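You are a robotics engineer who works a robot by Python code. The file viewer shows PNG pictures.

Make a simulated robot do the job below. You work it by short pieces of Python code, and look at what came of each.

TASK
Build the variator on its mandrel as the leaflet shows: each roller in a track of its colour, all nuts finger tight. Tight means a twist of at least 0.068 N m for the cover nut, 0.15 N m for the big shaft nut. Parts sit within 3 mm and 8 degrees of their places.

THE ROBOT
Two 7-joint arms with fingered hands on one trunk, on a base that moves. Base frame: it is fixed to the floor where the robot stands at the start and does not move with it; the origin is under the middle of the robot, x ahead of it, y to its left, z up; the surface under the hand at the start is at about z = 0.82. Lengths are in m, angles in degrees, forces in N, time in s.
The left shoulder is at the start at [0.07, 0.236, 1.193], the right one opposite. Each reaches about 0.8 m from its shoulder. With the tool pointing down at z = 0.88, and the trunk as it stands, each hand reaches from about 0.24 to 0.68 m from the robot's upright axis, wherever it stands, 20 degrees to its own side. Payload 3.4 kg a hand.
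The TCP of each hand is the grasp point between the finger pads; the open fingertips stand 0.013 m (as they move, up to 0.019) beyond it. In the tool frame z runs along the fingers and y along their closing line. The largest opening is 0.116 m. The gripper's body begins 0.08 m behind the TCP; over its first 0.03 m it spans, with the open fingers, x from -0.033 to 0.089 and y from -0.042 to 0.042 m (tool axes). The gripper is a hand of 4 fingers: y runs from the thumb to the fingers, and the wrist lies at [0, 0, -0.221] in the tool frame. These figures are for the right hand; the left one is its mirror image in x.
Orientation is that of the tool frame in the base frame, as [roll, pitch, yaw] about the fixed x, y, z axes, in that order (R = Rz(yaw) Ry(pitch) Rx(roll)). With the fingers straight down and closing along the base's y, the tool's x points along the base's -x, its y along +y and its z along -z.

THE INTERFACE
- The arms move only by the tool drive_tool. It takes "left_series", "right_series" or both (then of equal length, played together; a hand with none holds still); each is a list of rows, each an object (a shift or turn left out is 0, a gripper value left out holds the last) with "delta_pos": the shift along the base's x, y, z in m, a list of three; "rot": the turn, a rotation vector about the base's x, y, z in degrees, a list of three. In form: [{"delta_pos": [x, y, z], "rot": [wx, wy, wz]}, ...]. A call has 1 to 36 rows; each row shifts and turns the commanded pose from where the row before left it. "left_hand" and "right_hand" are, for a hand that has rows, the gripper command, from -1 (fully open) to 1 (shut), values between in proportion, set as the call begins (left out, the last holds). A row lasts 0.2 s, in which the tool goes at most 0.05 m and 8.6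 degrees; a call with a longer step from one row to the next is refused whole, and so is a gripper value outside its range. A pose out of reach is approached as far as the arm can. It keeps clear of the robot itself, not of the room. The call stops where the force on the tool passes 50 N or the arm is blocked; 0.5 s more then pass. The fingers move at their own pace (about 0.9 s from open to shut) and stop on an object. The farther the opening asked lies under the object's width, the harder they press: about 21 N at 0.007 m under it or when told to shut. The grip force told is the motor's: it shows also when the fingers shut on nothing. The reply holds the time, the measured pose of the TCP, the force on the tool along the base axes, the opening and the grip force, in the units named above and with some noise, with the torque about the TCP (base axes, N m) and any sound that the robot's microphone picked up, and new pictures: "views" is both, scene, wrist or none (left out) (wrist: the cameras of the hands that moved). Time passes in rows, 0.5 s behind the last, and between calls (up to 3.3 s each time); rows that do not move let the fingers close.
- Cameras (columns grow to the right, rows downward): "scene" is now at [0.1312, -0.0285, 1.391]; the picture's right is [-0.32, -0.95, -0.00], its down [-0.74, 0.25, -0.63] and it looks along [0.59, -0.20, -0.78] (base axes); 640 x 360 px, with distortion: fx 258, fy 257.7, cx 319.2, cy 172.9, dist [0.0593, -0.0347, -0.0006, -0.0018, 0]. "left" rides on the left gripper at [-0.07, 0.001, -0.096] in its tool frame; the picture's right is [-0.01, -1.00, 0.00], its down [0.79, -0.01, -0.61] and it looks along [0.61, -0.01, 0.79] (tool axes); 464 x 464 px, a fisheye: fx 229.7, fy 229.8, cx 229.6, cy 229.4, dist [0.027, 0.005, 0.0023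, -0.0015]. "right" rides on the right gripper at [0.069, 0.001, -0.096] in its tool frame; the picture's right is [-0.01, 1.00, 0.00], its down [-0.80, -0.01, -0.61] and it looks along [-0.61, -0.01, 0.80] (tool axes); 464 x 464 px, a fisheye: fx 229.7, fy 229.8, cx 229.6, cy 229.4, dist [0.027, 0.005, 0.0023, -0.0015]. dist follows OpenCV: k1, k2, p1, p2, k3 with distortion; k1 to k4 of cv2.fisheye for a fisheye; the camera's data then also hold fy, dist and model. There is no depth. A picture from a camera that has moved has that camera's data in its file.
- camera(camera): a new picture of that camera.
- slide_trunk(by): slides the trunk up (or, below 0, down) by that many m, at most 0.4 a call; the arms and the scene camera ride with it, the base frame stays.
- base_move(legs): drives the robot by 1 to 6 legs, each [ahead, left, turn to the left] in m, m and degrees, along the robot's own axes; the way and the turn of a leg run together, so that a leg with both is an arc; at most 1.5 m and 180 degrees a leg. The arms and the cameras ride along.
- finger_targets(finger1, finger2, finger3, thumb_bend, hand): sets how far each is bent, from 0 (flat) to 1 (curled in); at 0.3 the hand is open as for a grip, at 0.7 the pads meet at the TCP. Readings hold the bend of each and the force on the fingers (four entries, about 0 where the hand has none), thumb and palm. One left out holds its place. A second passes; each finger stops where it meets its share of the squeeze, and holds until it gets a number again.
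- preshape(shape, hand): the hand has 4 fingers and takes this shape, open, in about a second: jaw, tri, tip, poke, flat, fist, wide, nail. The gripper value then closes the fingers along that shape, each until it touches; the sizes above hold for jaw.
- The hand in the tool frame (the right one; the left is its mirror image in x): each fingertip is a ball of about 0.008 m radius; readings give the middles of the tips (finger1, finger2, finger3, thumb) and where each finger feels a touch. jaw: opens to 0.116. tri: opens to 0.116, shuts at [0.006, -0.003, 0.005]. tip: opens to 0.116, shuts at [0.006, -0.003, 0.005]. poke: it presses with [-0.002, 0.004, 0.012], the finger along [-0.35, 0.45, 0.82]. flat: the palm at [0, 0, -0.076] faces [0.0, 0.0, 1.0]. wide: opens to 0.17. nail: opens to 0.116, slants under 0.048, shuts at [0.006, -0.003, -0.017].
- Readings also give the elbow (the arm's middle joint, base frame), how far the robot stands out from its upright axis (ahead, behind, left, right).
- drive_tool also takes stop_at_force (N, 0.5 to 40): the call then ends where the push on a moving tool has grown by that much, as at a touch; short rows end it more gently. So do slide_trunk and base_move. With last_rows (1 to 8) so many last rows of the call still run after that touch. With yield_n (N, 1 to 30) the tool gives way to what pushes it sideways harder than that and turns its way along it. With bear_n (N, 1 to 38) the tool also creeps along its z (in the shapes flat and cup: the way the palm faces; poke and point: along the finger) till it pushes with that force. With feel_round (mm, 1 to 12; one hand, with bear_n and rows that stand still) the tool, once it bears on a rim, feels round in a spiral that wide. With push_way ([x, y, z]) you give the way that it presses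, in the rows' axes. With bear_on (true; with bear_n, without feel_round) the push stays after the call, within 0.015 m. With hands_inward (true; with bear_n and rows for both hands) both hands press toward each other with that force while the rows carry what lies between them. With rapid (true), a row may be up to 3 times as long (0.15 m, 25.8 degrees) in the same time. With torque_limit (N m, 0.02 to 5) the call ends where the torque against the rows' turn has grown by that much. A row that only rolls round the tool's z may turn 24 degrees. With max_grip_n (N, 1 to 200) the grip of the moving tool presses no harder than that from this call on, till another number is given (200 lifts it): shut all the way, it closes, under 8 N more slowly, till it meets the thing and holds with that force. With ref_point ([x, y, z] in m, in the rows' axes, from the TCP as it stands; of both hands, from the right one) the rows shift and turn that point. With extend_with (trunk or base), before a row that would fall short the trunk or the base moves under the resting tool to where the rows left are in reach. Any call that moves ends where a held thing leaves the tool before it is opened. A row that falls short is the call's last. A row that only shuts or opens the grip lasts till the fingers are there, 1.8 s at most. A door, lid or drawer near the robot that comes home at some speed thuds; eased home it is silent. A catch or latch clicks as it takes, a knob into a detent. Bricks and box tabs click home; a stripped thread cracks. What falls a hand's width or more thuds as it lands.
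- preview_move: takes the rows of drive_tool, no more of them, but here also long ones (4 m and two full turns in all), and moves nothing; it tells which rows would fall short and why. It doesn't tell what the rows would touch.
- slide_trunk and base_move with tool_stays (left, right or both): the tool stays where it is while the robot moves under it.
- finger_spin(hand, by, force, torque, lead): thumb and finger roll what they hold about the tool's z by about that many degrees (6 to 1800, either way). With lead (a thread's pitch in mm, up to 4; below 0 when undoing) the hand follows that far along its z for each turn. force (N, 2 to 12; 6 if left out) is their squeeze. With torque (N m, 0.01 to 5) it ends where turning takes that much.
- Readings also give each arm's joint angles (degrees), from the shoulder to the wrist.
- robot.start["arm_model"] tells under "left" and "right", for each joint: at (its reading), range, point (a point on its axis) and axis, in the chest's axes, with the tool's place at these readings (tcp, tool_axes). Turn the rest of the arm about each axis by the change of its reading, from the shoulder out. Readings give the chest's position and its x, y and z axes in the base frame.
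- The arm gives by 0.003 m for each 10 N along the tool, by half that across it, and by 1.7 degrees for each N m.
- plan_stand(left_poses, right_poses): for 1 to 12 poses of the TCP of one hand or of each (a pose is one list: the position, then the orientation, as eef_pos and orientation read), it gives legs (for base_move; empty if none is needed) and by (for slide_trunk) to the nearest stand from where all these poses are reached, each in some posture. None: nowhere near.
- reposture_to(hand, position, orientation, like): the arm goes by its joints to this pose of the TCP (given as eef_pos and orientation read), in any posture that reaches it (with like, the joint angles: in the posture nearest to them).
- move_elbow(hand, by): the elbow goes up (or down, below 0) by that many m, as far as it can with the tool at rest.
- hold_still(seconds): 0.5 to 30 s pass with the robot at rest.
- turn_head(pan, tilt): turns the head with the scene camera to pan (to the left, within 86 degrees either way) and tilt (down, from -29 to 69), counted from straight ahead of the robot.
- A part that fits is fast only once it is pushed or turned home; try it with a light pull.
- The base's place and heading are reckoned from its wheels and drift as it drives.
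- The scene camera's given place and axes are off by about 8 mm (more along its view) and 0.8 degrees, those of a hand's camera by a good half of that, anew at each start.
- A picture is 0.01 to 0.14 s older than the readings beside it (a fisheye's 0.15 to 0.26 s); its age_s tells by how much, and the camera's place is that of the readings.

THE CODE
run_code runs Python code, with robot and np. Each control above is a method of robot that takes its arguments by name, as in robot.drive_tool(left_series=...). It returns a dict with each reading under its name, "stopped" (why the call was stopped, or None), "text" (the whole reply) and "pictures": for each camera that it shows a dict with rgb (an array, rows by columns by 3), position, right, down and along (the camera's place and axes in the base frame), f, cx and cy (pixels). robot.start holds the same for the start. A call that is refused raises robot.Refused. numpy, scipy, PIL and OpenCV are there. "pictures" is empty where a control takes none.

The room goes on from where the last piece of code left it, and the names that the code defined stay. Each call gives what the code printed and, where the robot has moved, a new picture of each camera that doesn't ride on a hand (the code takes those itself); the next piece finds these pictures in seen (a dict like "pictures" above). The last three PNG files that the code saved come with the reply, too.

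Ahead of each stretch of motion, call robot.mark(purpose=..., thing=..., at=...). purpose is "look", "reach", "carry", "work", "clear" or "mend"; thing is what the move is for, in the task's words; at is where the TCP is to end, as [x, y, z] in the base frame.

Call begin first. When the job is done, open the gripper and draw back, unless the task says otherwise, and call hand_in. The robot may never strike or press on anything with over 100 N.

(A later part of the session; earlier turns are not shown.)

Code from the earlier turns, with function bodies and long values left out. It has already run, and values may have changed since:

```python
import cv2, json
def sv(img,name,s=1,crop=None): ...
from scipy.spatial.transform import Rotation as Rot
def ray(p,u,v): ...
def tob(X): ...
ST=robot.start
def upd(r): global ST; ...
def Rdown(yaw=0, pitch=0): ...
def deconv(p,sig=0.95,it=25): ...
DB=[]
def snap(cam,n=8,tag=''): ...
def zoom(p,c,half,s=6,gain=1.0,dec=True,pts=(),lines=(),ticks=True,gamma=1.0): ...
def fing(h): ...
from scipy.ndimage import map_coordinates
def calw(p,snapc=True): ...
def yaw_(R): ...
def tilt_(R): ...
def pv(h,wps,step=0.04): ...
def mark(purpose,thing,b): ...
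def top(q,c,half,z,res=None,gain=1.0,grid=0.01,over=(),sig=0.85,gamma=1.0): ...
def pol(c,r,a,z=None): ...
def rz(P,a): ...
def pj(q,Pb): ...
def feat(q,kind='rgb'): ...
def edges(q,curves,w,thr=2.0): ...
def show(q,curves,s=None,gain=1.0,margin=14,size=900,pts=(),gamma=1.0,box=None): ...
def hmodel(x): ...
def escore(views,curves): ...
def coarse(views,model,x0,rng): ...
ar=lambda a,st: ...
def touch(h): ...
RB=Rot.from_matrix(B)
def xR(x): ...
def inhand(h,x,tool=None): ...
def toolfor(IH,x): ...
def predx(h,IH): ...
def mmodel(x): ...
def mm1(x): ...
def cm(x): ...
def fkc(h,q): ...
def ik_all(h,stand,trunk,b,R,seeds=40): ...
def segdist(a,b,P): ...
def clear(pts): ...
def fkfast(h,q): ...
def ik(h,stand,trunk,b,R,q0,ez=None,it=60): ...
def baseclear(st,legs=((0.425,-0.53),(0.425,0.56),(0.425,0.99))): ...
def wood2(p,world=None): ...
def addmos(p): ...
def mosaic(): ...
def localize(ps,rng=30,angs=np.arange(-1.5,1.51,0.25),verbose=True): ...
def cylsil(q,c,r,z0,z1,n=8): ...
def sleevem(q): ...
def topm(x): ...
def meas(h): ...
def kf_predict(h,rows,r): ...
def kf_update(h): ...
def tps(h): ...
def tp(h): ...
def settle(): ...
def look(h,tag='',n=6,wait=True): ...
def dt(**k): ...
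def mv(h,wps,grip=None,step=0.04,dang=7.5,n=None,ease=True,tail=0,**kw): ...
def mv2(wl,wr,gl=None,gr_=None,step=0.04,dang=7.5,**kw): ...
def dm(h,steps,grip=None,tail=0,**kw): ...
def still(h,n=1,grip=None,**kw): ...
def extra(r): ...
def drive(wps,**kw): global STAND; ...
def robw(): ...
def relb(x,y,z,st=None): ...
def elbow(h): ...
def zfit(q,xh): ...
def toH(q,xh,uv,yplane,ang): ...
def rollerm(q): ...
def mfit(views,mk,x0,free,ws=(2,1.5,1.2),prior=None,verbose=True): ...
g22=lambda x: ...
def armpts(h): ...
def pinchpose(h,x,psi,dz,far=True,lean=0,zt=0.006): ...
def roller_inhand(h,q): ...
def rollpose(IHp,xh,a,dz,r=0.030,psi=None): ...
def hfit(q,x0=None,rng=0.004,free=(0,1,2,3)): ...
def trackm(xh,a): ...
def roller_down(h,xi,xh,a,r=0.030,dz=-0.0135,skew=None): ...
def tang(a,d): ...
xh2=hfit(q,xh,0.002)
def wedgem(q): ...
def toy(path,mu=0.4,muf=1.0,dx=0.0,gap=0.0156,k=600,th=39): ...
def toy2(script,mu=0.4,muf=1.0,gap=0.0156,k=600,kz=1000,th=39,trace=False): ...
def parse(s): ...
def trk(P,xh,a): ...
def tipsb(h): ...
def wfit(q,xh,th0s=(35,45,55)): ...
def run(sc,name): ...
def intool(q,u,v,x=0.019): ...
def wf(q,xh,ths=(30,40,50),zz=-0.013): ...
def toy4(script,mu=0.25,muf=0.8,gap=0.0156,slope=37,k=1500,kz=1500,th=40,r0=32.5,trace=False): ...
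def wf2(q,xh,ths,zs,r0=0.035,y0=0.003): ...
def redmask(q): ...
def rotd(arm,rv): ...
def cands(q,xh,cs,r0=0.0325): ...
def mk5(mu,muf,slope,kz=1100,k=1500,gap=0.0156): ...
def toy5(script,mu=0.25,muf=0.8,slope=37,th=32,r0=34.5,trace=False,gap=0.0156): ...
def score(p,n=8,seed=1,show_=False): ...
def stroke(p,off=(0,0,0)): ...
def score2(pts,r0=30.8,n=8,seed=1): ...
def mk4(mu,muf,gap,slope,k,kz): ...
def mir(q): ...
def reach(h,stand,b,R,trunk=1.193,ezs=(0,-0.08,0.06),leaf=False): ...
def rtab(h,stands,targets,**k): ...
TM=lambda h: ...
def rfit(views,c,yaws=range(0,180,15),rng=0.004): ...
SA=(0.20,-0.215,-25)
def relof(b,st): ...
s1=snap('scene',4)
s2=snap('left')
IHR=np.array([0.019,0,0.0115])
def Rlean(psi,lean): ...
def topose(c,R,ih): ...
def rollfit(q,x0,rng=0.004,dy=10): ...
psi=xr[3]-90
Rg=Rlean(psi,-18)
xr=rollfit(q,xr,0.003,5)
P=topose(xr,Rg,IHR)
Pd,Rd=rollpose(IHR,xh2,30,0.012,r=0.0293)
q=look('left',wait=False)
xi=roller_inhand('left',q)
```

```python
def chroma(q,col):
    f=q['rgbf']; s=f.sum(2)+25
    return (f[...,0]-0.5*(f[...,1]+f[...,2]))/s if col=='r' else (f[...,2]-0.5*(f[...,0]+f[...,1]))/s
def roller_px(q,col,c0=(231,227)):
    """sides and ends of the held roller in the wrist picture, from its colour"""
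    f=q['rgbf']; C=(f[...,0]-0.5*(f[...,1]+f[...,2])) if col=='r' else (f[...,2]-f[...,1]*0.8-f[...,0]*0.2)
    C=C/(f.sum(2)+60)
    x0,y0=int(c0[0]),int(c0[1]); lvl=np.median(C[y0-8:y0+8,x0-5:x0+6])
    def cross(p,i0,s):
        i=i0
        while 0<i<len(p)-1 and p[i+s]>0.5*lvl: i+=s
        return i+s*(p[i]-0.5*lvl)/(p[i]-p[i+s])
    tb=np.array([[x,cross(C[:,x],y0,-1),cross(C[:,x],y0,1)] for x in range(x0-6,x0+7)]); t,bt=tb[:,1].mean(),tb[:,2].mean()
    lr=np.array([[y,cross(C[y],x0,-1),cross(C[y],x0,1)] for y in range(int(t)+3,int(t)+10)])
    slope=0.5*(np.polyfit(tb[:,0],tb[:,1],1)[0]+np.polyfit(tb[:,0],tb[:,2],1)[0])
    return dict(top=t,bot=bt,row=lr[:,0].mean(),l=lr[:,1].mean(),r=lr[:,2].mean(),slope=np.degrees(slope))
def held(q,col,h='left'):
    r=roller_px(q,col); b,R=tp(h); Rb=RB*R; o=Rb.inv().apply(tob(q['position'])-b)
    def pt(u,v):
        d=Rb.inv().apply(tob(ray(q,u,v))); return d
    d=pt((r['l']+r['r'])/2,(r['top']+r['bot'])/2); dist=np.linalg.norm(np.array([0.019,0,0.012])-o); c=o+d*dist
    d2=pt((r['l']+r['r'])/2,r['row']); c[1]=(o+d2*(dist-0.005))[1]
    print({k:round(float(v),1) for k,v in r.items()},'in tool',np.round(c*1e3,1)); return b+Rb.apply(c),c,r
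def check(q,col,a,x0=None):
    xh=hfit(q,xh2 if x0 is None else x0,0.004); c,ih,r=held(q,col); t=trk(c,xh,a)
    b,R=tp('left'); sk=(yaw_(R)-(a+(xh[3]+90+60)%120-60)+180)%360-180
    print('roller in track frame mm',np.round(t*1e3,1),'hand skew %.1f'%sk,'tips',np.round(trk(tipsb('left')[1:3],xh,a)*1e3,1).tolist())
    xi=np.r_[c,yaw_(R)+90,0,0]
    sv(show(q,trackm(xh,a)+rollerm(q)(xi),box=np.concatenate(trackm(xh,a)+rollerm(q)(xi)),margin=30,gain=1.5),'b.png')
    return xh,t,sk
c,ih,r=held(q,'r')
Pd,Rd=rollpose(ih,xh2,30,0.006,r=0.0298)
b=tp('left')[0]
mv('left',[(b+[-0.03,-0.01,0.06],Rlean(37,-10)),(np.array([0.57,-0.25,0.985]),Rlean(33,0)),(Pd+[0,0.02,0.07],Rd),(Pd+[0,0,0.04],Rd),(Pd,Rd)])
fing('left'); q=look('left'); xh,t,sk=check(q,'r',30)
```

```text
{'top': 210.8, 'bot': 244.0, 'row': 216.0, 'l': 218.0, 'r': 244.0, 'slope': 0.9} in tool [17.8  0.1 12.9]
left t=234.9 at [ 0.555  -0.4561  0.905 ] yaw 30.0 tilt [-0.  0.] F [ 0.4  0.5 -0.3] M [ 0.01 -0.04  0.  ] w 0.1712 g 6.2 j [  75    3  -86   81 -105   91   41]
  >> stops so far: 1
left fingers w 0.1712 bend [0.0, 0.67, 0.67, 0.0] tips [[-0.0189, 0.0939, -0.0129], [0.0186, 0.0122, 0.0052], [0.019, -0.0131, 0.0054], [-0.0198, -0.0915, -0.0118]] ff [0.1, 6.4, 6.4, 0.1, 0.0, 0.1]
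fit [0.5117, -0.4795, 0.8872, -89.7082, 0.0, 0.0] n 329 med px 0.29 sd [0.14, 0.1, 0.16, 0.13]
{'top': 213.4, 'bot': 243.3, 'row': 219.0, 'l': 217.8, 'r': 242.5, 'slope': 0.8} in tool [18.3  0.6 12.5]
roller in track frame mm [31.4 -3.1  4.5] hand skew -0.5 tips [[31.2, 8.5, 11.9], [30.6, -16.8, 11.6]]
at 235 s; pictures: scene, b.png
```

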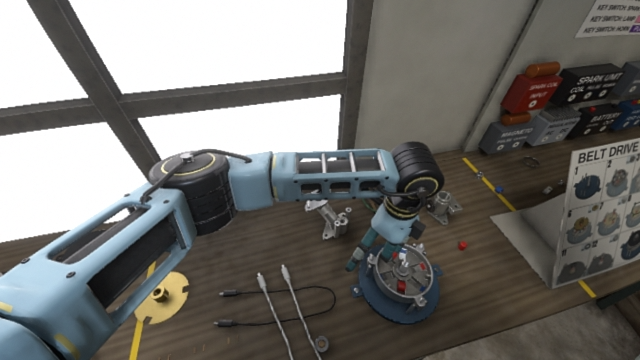

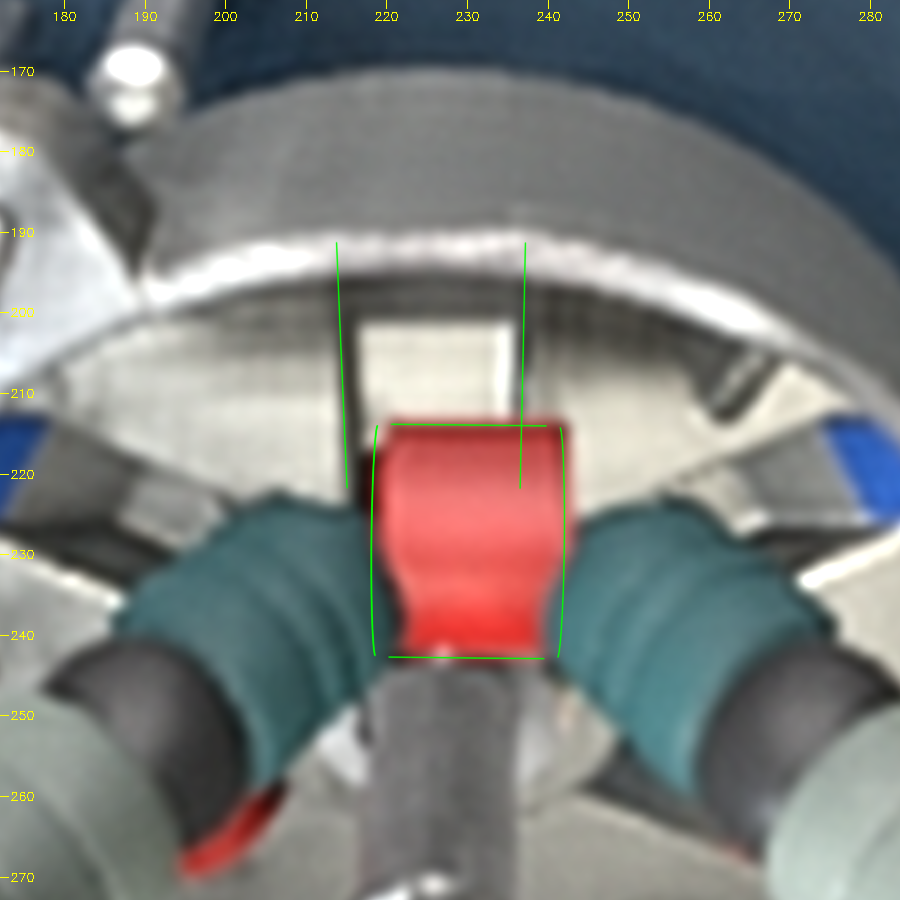

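```python
def roller_px(q,col,c0=(231,227)):
    f=q['rgbf']; C=(f[...,0]-0.5*(f[...,1]+f[...,2])) if col=='r' else (f[...,2]-f[...,0])
    x0,y0=int(c0[0]),int(c0[1]); N=C/(f.sum(2)+60); lv=np.median(N[y0-8:y0+8,x0-5:x0+6])
    def cross(p,pn,i0,s):
        i=i0
        while 0<i<len(p)-6 and pn[i+s]>0.45*lv: i+=s
        hi=np.mean([p[i-s*k] for k in (3,4)]); lo=np.mean([p[i+s*k] for k in (4,5)]); m=0.5*(hi+lo); i=i-3*s
        for _ in range(8):
            if p[i+s]<=m: break
            i+=s
        return i+s*(p[i]-m)/(p[i]-p[i+s]+1e-9)
    tb=np.array([[x,cross(C[:,x],N[:,x],y0,-1),cross(C[:,x],N[:,x],y0,1)] for x in range(x0-6,x0+7)]); t,bt=np.median(tb[:,1]),np.median(tb[:,2])
    lr=np.array([[y,cross(C[y],N[y],x0,-1),cross(C[y],N[y],x0,1)] for y in range(int(t)+3,int(t)+10)])
    slope=0.5*(np.polyfit(tb[:,0],tb[:,1],1)[0]+np.polyfit(tb[:,0],tb[:,2],1)[0])
    return dict(top=t,bot=bt,row=lr[:,0].mean(),l=np.median(lr[:,1]),r=np.median(lr[:,2]),slope=np.degrees(slope))
xh,t,sk=check(q,'r',30)
def godown(t,sk,a,xh,z,r=0.0297,n=(2,3),stop=2.5):
    aa=a+(xh[3]+90+60)%120-60; d=rz([r-t[0],-t[1],z-t[2]],aa); b,R=tp('left'); arm=(RB*R).apply(IHR); rot=-sk if abs(sk)>0.8 else 0; d=d-(rz(arm,rot)-arm)
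    return dm('left',[([d[0],d[1],d[2]*0.4],rot,n[0]),([0,0,d[2]*0.6],0,n[1])],stop_at_force=stop)
godown(t,sk,30,xh,-0.0055)
q=look('left'); fing('left'); xh,t,sk=check(q,'r',30,xh)
```

```text
fit [0.5117, -0.4795, 0.8872, -89.7082, 0.0, 0.0] n 329 med px 0.29 sd [0.14, 0.1, 0.16, 0.13]
{'top': 213.5, 'bot': 242.5, 'row': 219.0, 'l': 218.5, 'r': 242.5, 'slope': 0.5} in tool [18.2  0.3 12.6]
roller in track frame mm [31.6 -3.4  4.4] hand skew -0.5 tips [[31.2, 8.5, 11.9], [30.6, -16.8, 11.6]]
left t=236.9 at [ 0.5533 -0.4558  0.8943] yaw 29.8 tilt [-0.1  0. ] F [-0.1  1.1 -0.3] M [-0.01  0.02  0.  ] w 0.1712 g 6.5 j [  74    4  -86   82 -106   90   42]
  >> stops so far: 1
left fingers w 0.1712 bend [0.0, 0.67, 0.67, 0.0] tips [[-0.0189, 0.0939, -0.0129], [0.0186, 0.0122, 0.0052], [0.019, -0.0131, 0.0054], [-0.0198, -0.0915, -0.0118]] ff [0.1, 6.4, 6.4, 0.0, 0.0, 0.0]
fit [0.5124, -0.4807, 0.8865, -89.4907, 0.0, 0.0] n 334 med px 0.30 sd [0.13, 0.11, 0.15, 0.14]
{'top': 213.3, 'bot': 242.6, 'row': 219.0, 'l': 218.8, 'r': 242.8, 'slope': 1.3} in tool [18.1  0.2 12.7]
roller in track frame mm [30.5  1.4 -4.6] hand skew -0.7 tips [[30.2, 13.5, 2.9], [29.5, -11.8, 2.7]]
at 237 s; pictures: scene, b.png
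```

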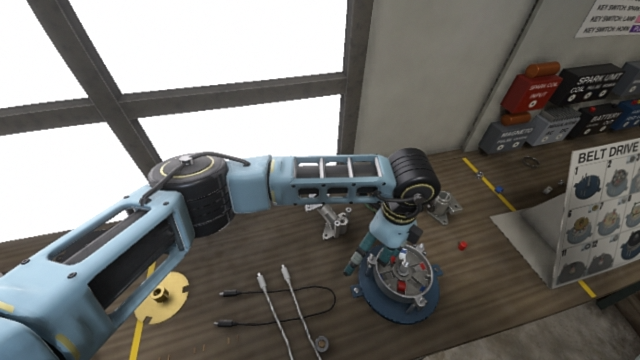

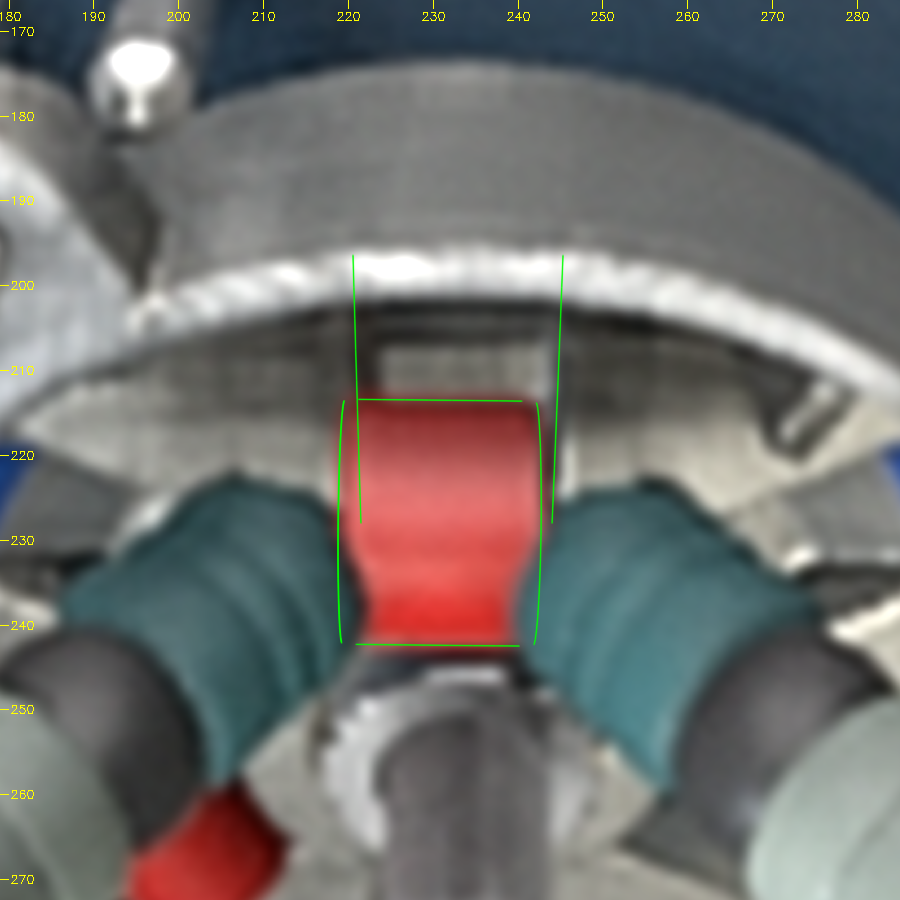

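```python
dm('left',[(rz([-0.0006,-0.0011,-0.0018],30),0,3)],stop_at_force=2.5)
q=look('left'); fing('left'); xh,t,sk=check(q,'r',30,xh)
```

```text
left t=238.3 at [ 0.5538 -0.4564  0.8928] yaw 29.8 tilt [-0.1 -0. ] F [ 0.2  0.5 -0.6] M [ 0.01 -0.01  0.01] w 0.1712 g 6.5 j [  74    3  -86   82 -106   90   42]
  >> stops so far: 1
left fingers w 0.1712 bend [0.0, 0.67, 0.67, 0.0] tips [[-0.0189, 0.0939, -0.0129], [0.0186, 0.0122, 0.0052], [0.019, -0.0131, 0.0054], [-0.0198, -0.0915, -0.0118]] ff [0.0, 6.3, 6.5, 0.0, 0.0, 0.1]
fit [0.5129, -0.481, 0.8867, -89.5781, 0.0, 0.0] n 341 med px 0.28 sd [0.13, 0.12, 0.16, 0.16]
{'top': 213.1, 'bot': 242.7, 'row': 219.0, 'l': 218.9, 'r': 242.7, 'slope': 2.0} in tool [18.1  0.2 12.7]
roller in track frame mm [29.7  1.3 -6.4] hand skew -0.6 tips [[29.4, 13.3, 1.1], [28.7, -12.0, 0.8]]
at 239 s; pictures: scene, b.png
```

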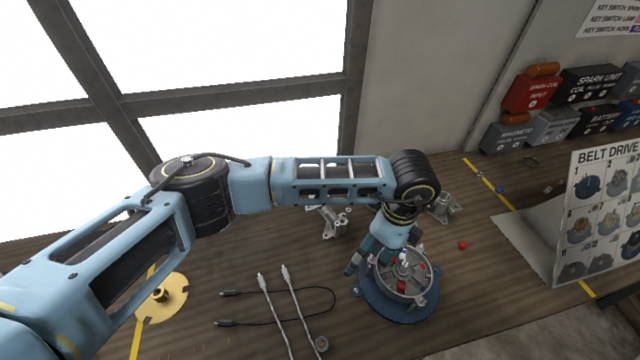

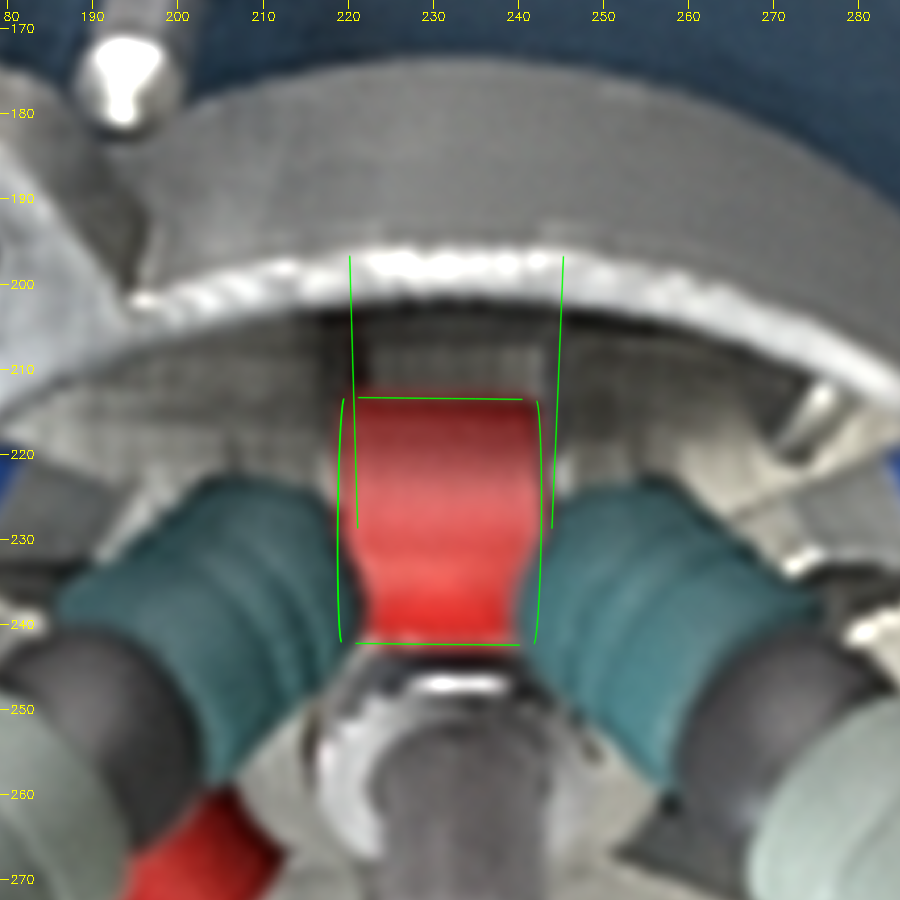

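```python
def profile(q,xh,a,rs=(0.033,0.036,0.039)):
    aa=a+(xh[3]+90+60)%120-60; ys=np.arange(-0.014,0.0141,0.001); g=deconv(q,0.85,12)['rgbf'].mean(2)
    print('y  ',' '.join('%4d'%round(y*1e3) for y in ys))
    for r in rs:
        P=pj(q,rz(np.c_[np.full(len(ys),r),ys,np.full(len(ys),-0.017)],aa)+xh[:3]); print('%.3f'%r,' '.join('%4d'%v for v in map_coordinates(g,[P[:,1],P[:,0]],order=1)))
profile(q,xh,30)
sv(zoom(q,(232,215),24,19,2.6),'a.png')
```

```text
y    -14  -13  -12  -11  -10   -9   -8   -7   -6   -5   -4   -3   -2   -1    0    1    2    3    4    5    6    7    8    9   10   11   12   13   14
0.033   44   43   37   35   37   39   40   47   42   36   37   36   36   37   39   40   39   41   41   41   40   39   36   34   36   42   47   50   50
0.036   41   42   42   41   40   41   40   47   68   63   60   52   52   50   49   52   49   48   46   47   40   18   19   26   29   42   51   56   60
0.039   32   34   33   33   36   36   37   41   41   39   38   36   38   36   37   38   35   34   32   32   30   23   20   23   26   35   42   50   51
at 239 s; pictures: a.png
```

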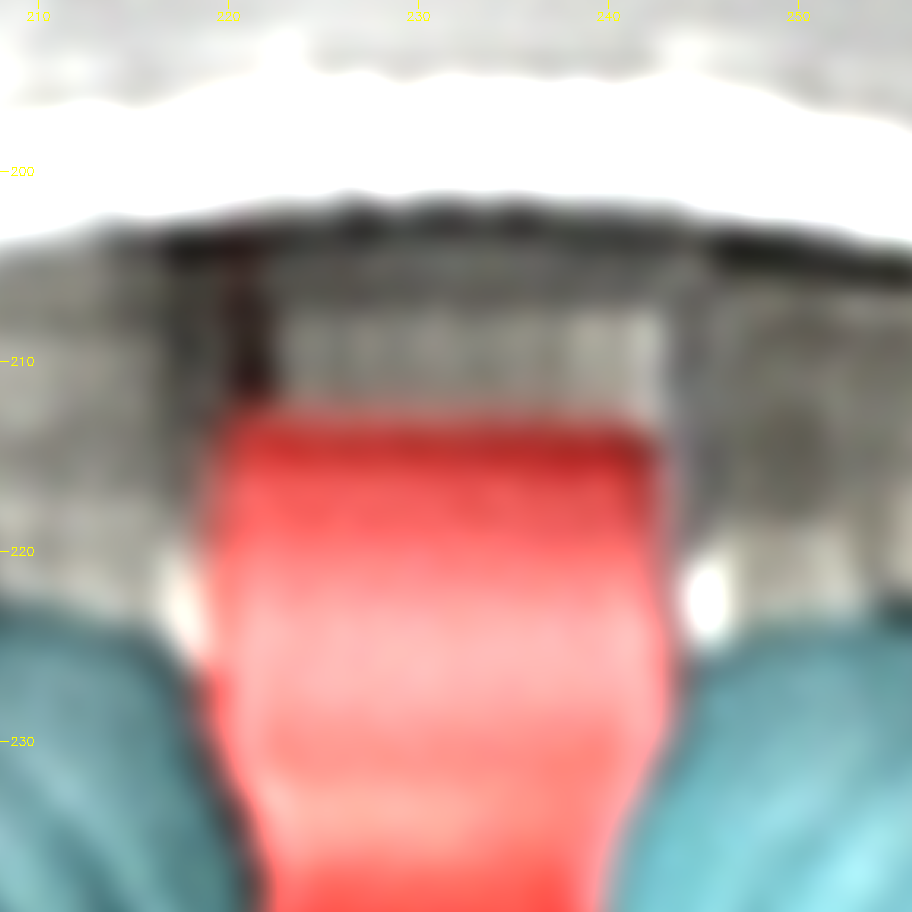

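```python
dm('left',[(rz([0,-0.0013,-0.0004],30),0,2)],stop_at_force=2.5)
q=look('left'); fing('left'); xh,t,sk=check(q,'r',30,xh)
```

```text
left t=239.4 at [ 0.5543 -0.4572  0.8925] yaw 29.8 tilt [-0.1  0. ] F [-0.  -0.2  0.8] M [-0.    0.01  0.  ] w 0.1712 g 6.5 j [  74    4  -87   82 -106   90   42]
  >> stops so far: 1
left fingers w 0.1712 bend [0.0, 0.67, 0.67, 0.0] tips [[-0.0189, 0.0939, -0.0129], [0.0186, 0.0122, 0.0052], [0.019, -0.0131, 0.0054], [-0.0198, -0.0915, -0.0118]] ff [0.0, 6.5, 6.4, 0.0, 0.1, 0.0]
fit [0.5134, -0.4813, 0.8874, -89.324, 0.0, 0.0] n 343 med px 0.30 sd [0.13, 0.11, 0.15, 0.13]
{'top': 213.1, 'bot': 242.7, 'row': 219.0, 'l': 218.8, 'r': 242.7, 'slope': 1.7} in tool [18.1  0.2 12.7]
roller in track frame mm [29.3  0.9 -7.3] hand skew -0.9 tips [[29.0, 12.9, 0.2], [28.2, -12.4, -0.0]]
at 240 s; pictures: scene, b.png
```

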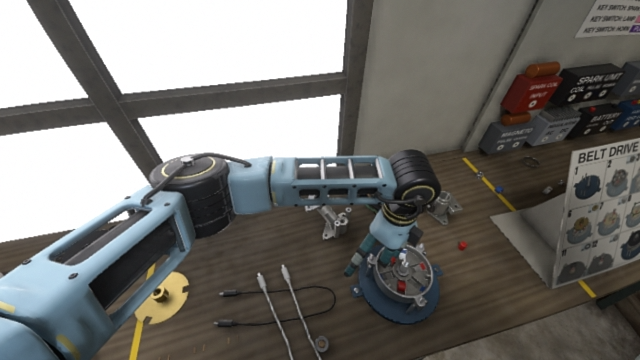

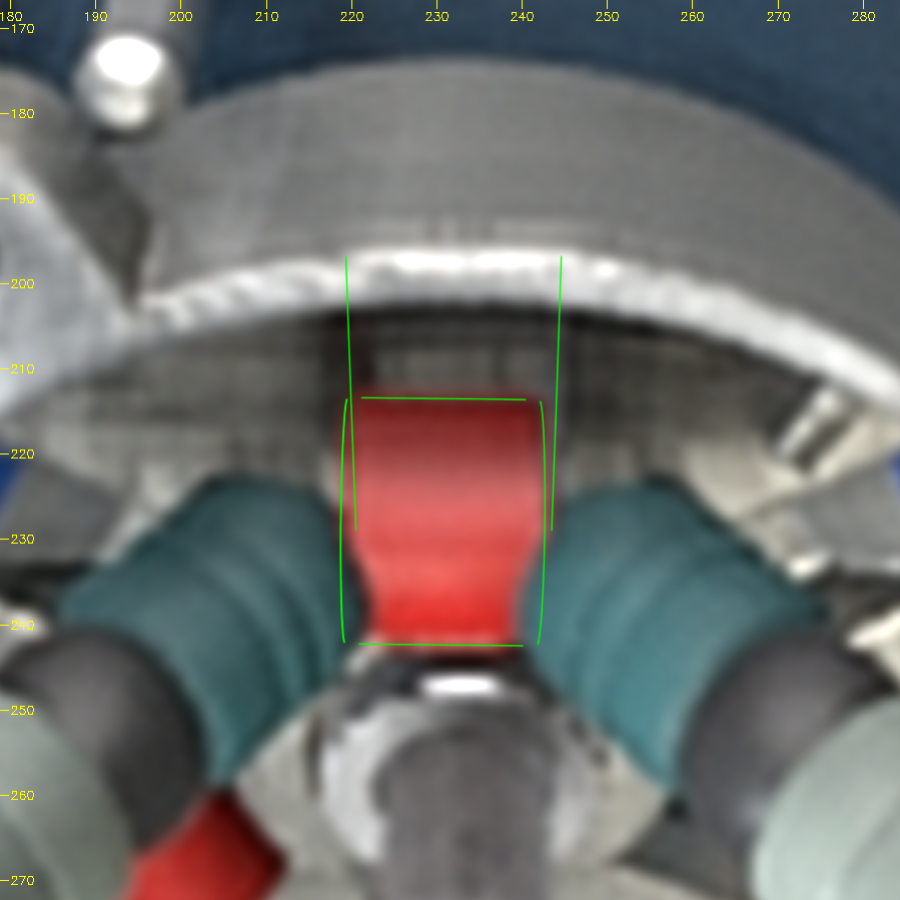

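```python
dm('left',[(rz([0.0003,-0.0005,0],30),0,1),([0,0,-0.0065],0,5)],stop_at_force=2.5)
fing('left'); q=look('left'); fing('left'); touch('left'); xh,t,sk=check(q,'r',30,xh)
```

```text
left t=241.7 at [ 0.5545 -0.457   0.8863] yaw 29.8 tilt [-0.2  0. ] F [0.1 0.4 0.5] M [0.01 0.01 0.  ] w 0.1712 g 5.7 j [  73    3  -87   81 -107   89   42]
  >> stops so far: 1
left fingers w 0.1712 bend [0.0, 0.67, 0.67, 0.0] tips [[-0.0189, 0.0939, -0.0129], [0.0186, 0.0122, 0.0052], [0.019, -0.0131, 0.0054], [-0.0198, -0.0915, -0.0118]] ff [0.0, 6.4, 6.5, 0.0, 0.0, 0.1]
left fingers w 0.1712 bend [0.0, 0.67, 0.67, 0.0] tips [[-0.0189, 0.0939, -0.0129], [0.0186, 0.0122, 0.0052], [0.019, -0.0131, 0.0054], [-0.0198, -0.0915, -0.0118]] ff [0.0, 6.3, 6.4, 0.1, 0.1, 0.1]
touch [None, [0.0188, 0.007, 0.0048], [0.0193, -0.0072, 0.0049], None] meanF [ 0.06  0.09 -0.17]
fit [0.5132, -0.4809, 0.8879, -89.2152, 0.0, 0.0] n 333 med px 0.30 sd [0.12, 0.12, 0.15, 0.14]
{'top': 213.2, 'bot': 241.8, 'row': 219.0, 'l': 218.8, 'r': 242.9, 'slope': 0.0} in tool [17.9  0.2 12.8]
roller in track frame mm [ 29.6   0.2 -14.7] hand skew -1.0 tips [[29.2, 12.3, -7.1], [28.3, -13.0, -7.3]]
at 242 s; pictures: scene, b.png
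```

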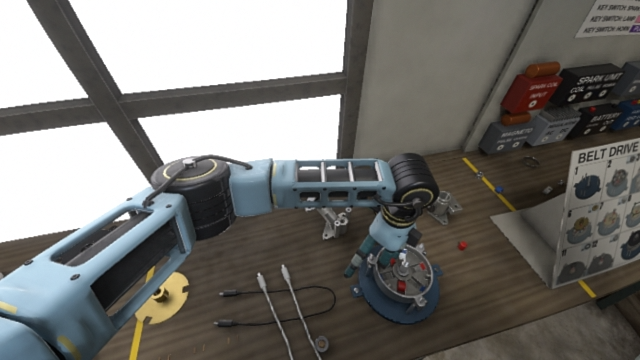

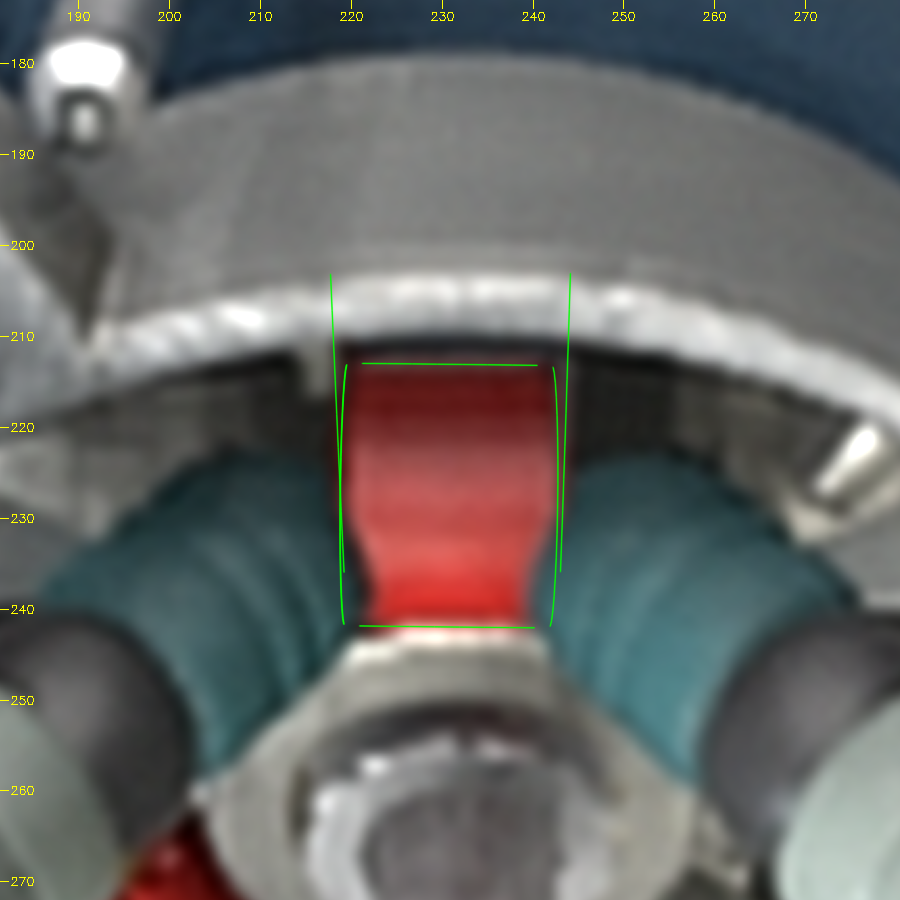

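```python
mark('clear','red roller',tp('left')[0]+[0,0,0.06])
upd(robot.finger_targets(hand='left',finger2=0.62,finger3=0.625)); fing('left')
q=look('left',wait=False); xh=hfit(q,xh,0.002)
def seated(q,xh,a,col=None):
    aa=a+(xh[3]+90+60)%120-60; x0=np.r_[pol(xh,0.029,aa,xh[2]-0.0185),aa+90,0,0]
    x=mfit([q],rollerm,x0,[0,1],ws=(2,1.5,1.2)); print('seated?',np.round(trk(x[:3],xh,a)*1e3,1))
    return show(q,trackm(xh,a)+rollerm(q)(x),box=np.concatenate(trackm(xh,a)),margin=25,gain=1.6,size=600)
sv(seated(q,xh,30),'b.png')
def multi(ids,c,half=0.03,z=0.83,size=360,gain=1.4):
    ims=[]
    for i in ids:
        p=calw(DB[i] if np.isscalar(i) else i); im=top(p,c,half,z,res=2*half/size,gain=gain,grid=0.02)[:size,:size]; im=cv2.resize(im,(size,size)); cv2.putText(im,'%d %s'%(p['id'],np.round(tob(p['position']),2)),(5,size-8),0,0.45,(0,255,255),1); ims.append(im)
    return np.hstack(ims)
sv(np.vstack([multi([0,2,9,s1],(0.65,0.312),0.05),multi([0,2,9,s1],(0.52,0.322),0.05)]),'a.png')
```

```text
left fingers w 0.1712 bend [0.0, 0.62, 0.62, 0.0] tips [[-0.0189, 0.0939, -0.0129], [0.0185, 0.0197, 0.0045], [0.0187, -0.0205, 0.0049], [-0.0198, -0.0915, -0.0118]] ff [0.1, 0.0, 0.0, 0.0, 0.0, 0.0]
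fit [0.5131, -0.4808, 0.8878, -89.2479, 0.0, 0.0] n 333 med px 0.30 sd [0.12, 0.1, 0.14, 0.13]
fit [0.5384, -0.4655, 0.8693, 120.7521, 0.0, 0.0] n 58 med px 0.15 sd [0.21, 0.16]
seated? [ 29.6   0.3 -18.5]
at 243 s; pictures: scene, b.png, a.png
```

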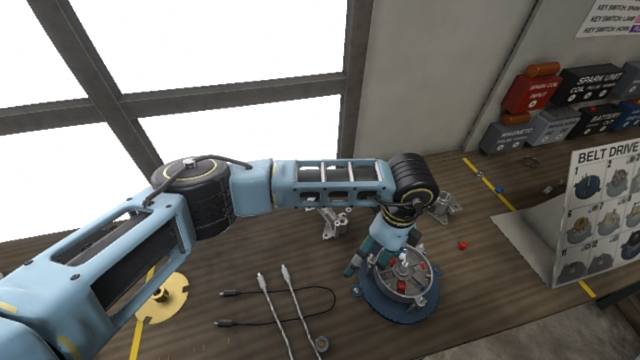

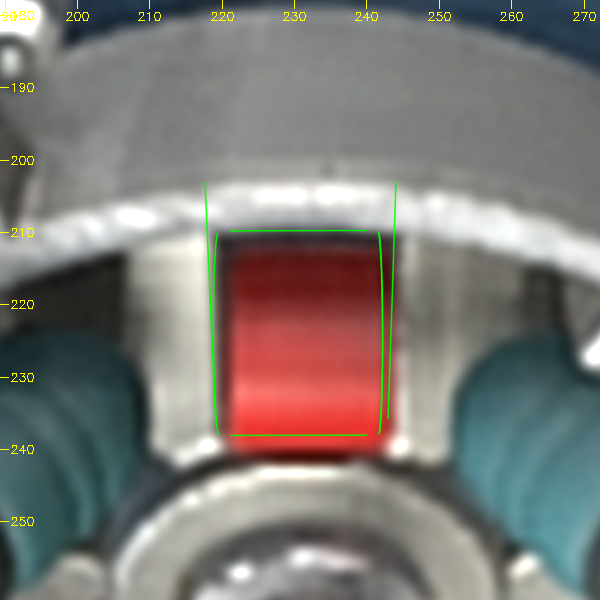

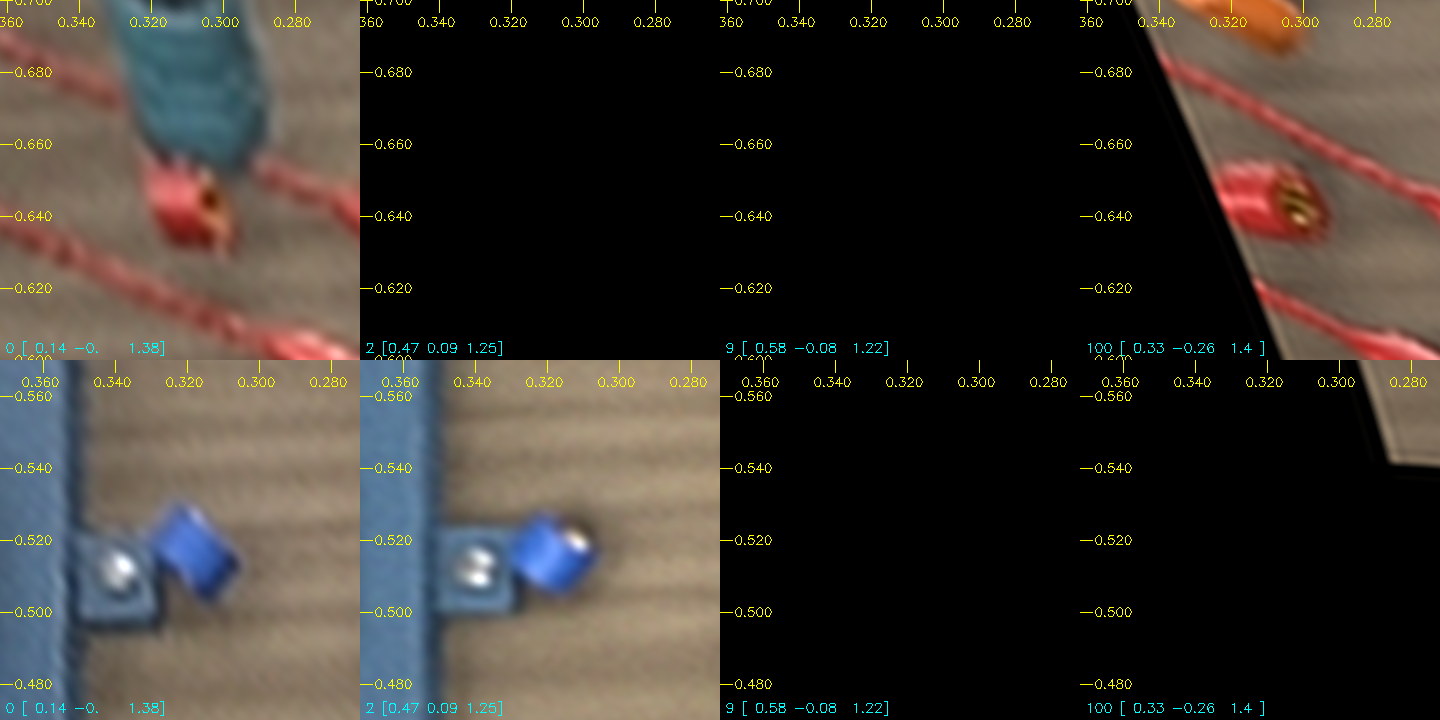

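```python
xr=np.array([0.644,0.310,0.8296,90,0,0]); Rg=Rlean(0,0); P=topose(xr,Rg,IHR); b,R=tp('left')
wps=[(b+[0,0,0.045],None),(b+[-0.005,0.05,0.085],Rdown(28)),(np.array([0.56,-0.2,0.985]),Rdown(20)),(P+[-0.01,-0.05,0.10],Rg),(P+[0,0,0.06],Rg),(P+[0,0,0.04],Rg)]
pv('left',wps)
mark('reach','red roller',P)
mv('left',wps,step=0.045)
q=look('left'); xr=rollfit(q,xr,0.005,15)
sv(q['rgb'],'a.png',2); sv(show(q,rollerm(q)(xr),margin=40,gain=1.4),'b.png')
```

```text
preview left : every row is in reach
left t=248.5 at [0.663  0.31   0.8811] yaw -0.0 tilt [0. 0.] F [-0.2 -0.6 -0.4] M [0.02 0.03 0.01] w 0.1712 g 0.1 j [ 70 114 -97  84 -78  66 -98]
  >> stops so far: 1
fit [0.6449, 0.3092, 0.8296, 83.088, 0.0, 0.0] n 64 med px 0.22 sd [0.2, 0.18, 1.3]
at 249 s; pictures: scene, a.png, b.png
```

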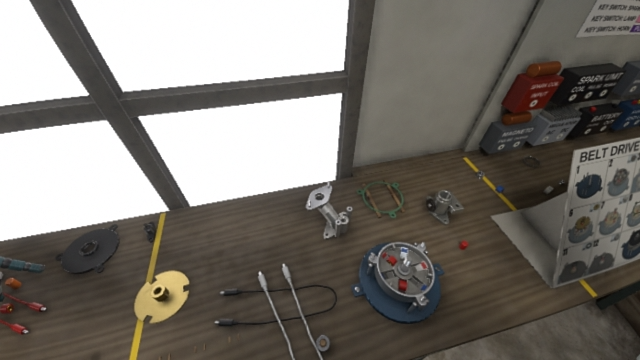

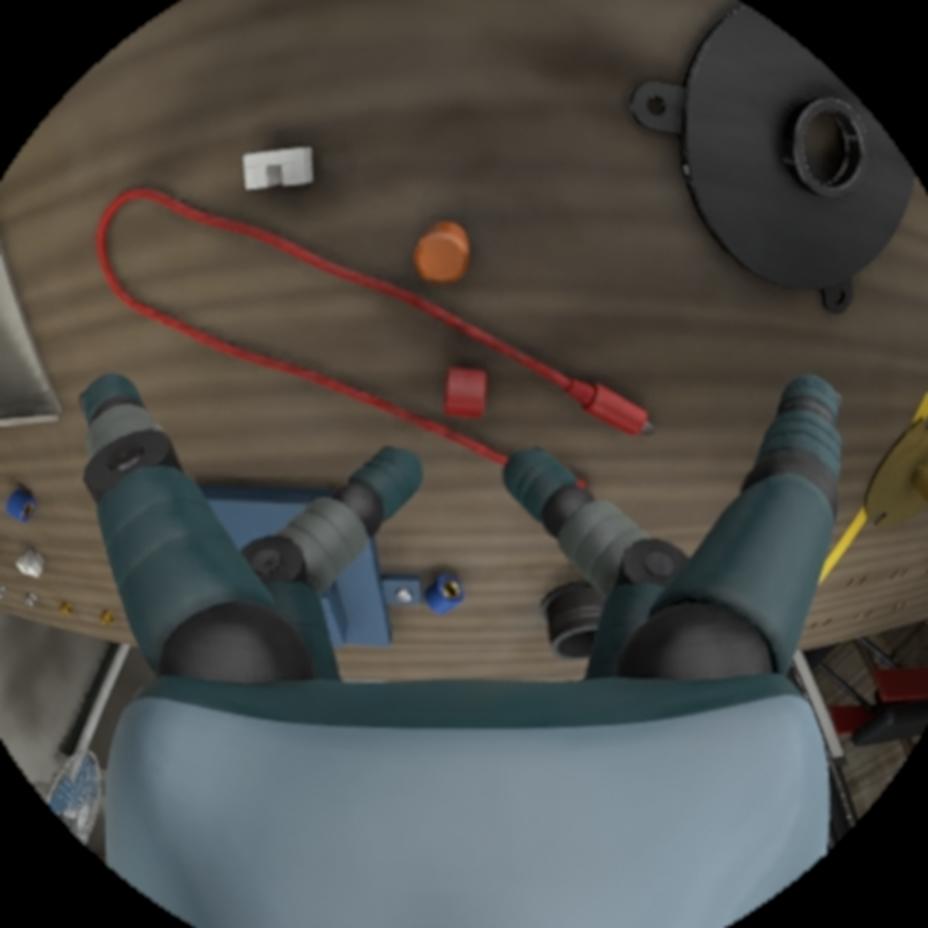

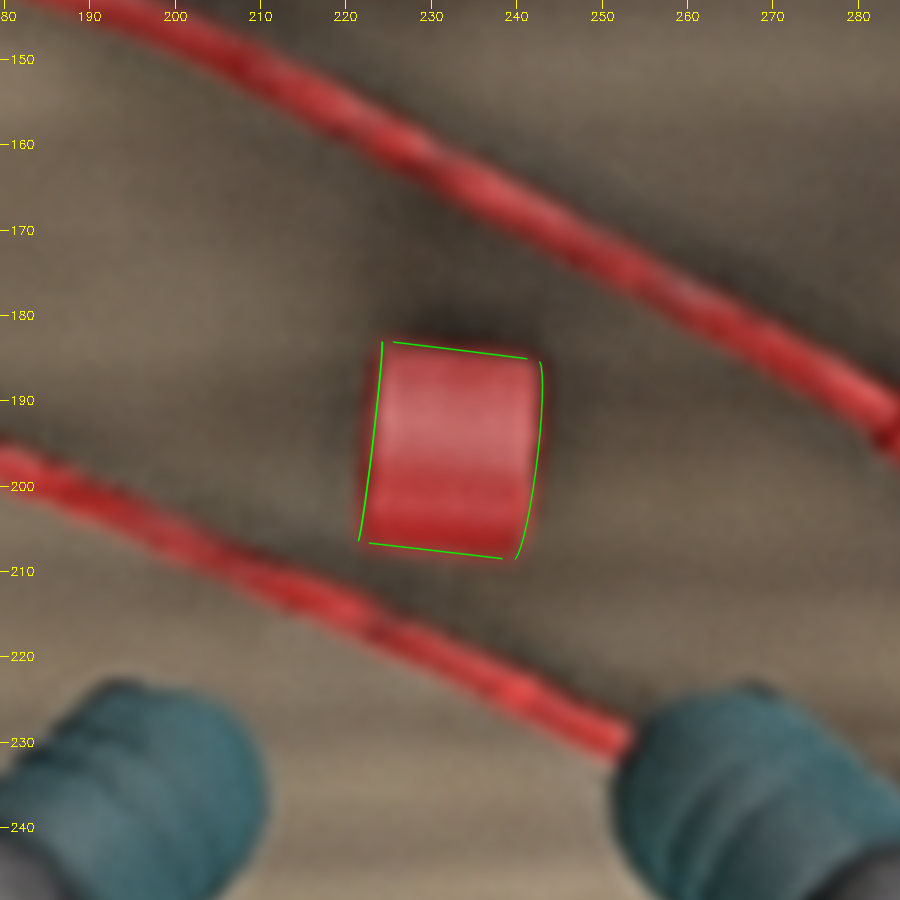

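```python
xr[3]=84.5; Rg=Rlean(xr[3]-90,0); P=topose(xr,Rg,IHR+[0,0,0.0003])
mv('left',[(P+[0,0,0.02],Rg),(P,Rg)],step=0.014)
upd(robot.finger_targets(hand='left',finger2=0.68,finger3=0.68)); fing('left')
ff=ST['left_finger forces']; assert min(ff[1],ff[2])>4.5
q=look('left',wait=False); c,ih,r=held(q,'r')
sv(zoom(q,(231,228),45,10,1.4),'a.png')
XH=np.array([0.5128,-0.4805,0.887,-89.6,0,0])
Pd,Rd=rollpose(ih,XH,270,0.004,r=0.0298,psi=-89.6)
wps=[(P+[0,0,0.05],None),(P+[-0.02,-0.06,0.11],Rdown(-15)),(np.array([0.54,-0.25,0.985]),Rdown(-60)),(Pd+[0,0.02,0.07],Rd),(Pd+[0,0,0.04],Rd),(Pd,Rd)]
pv('left',wps)
```

```text
left t=250.3 at [0.6638 0.3074 0.8414] yaw -5.5 tilt [0. 0.] F [0.4 0.6 0.2] M [ 0.01 -0.02  0.  ] w 0.1712 g 0.0 j [  71  110 -104   81  -77   60 -104]
  >> stops so far: 1
left fingers w 0.1712 bend [0.0, 0.66, 0.66, 0.0] tips [[-0.0189, 0.0939, -0.0129], [0.0183, 0.0133, 0.0068], [0.0197, -0.0136, 0.006], [-0.0198, -0.0915, -0.0118]] ff [0.0, 6.2, 6.2, 0.0, 0.0, 0.0]
{'top': 215.8, 'bot': 246.0, 'row': 221.0, 'l': 218.4, 'r': 243.3, 'slope': -29.2} in tool [19.6  0.1 11.5]
preview left : left hand would fall short: row 12, 14 (row 12: joint 4 at its end (1 is at the shoulder); short by 0.031 m and 3.0 degrees; another posture of the arm reaches the last pose; with extend_with the robot looks for a place from which the rows are in reach)
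at 251 s; pictures: scene, a.png
```

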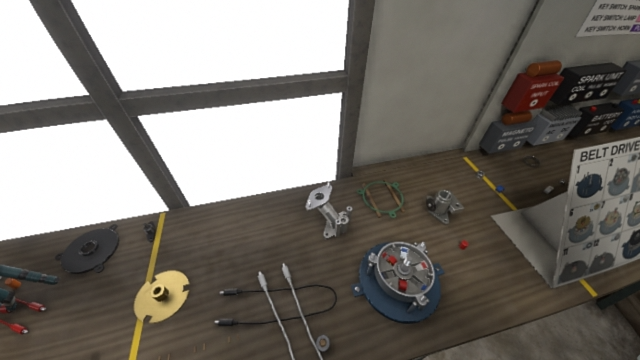

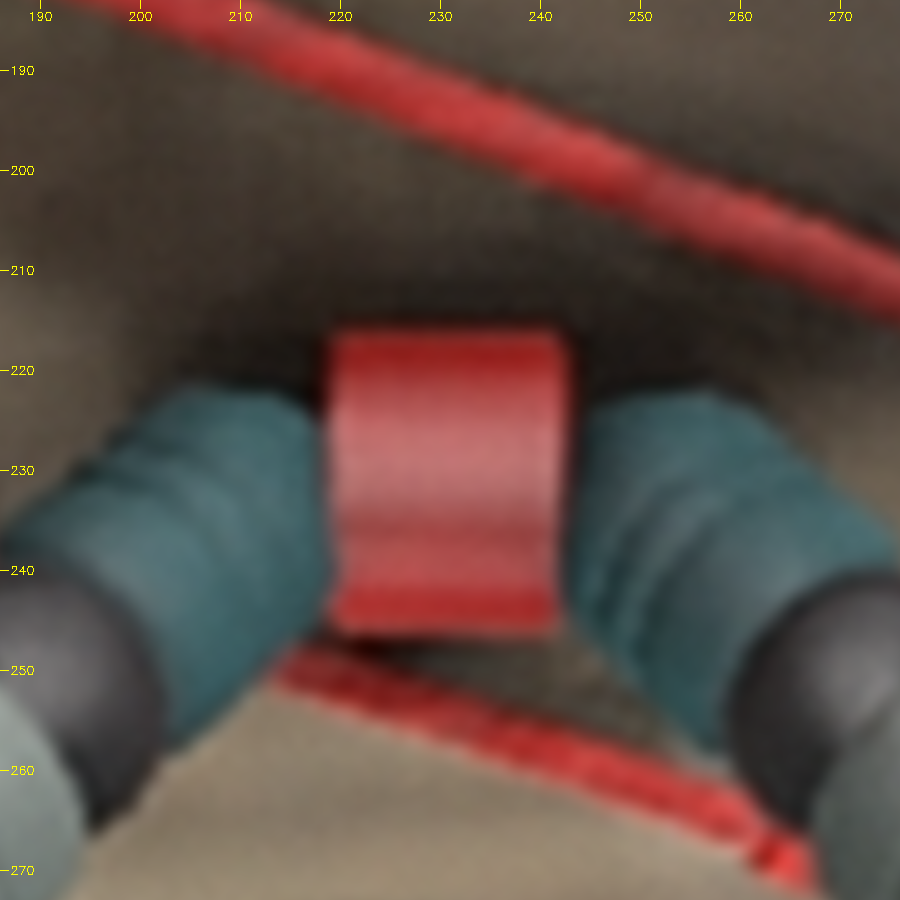

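```python
wps=[(P+[0,0,0.05],None),(P+[0,-0.06,0.11],Rdown(-12)),(np.array([0.655,-0.02,0.985]),Rdown(-35)),(np.array([0.57,-0.27,0.99]),Rdown(-65)),(Pd+[0,0.02,0.07],Rd),(Pd+[0,0,0.04],Rd),(Pd,Rd)]
r=pv('left',wps)
if 'every row' in r['text']:
    mark('carry','red roller',Pd+[0,0,-0.02])
    mv('left',wps,step=0.045)
    q=look('left'); fing('left'); xh,t,sk=check(q,'r',270,XH)
```

```text
preview left : every row is in reach
left t=257.6 at [ 0.513  -0.5299  0.9025] yaw -89.6 tilt [0. 0.] F [0.2 0.1 0. ] M [-0.01  0.02 -0.03] w 0.1712 g 6.2 j [  79  -15  -89   62 -101   88  -78]
  >> stops so far: 1
left fingers w 0.1712 bend [0.0, 0.67, 0.66, 0.0] tips [[-0.0189, 0.0939, -0.0129], [0.0185, 0.0116, 0.005], [0.0197, -0.0139, 0.0047], [-0.0198, -0.0915, -0.0118]] ff [0.0, 6.3, 6.3, 0.0, 0.0, 0.0]
fit [0.5127, -0.4814, 0.8859, -89.6081, 0.0, 0.0] n 332 med px 0.24 sd [0.08, 0.14, 0.16, 0.12]
{'top': 217.0, 'bot': 245.5, 'row': 222.0, 'l': 219.8, 'r': 242.1, 'slope': -0.2} in tool [19.8  0.  11.4]
roller in track frame mm [28.8 -1.6  6.4] hand skew -0.1 tips [[30.0, 10.0, 12.8], [28.8, -15.5, 13.2]]
at 258 s; pictures: scene, b.png
```

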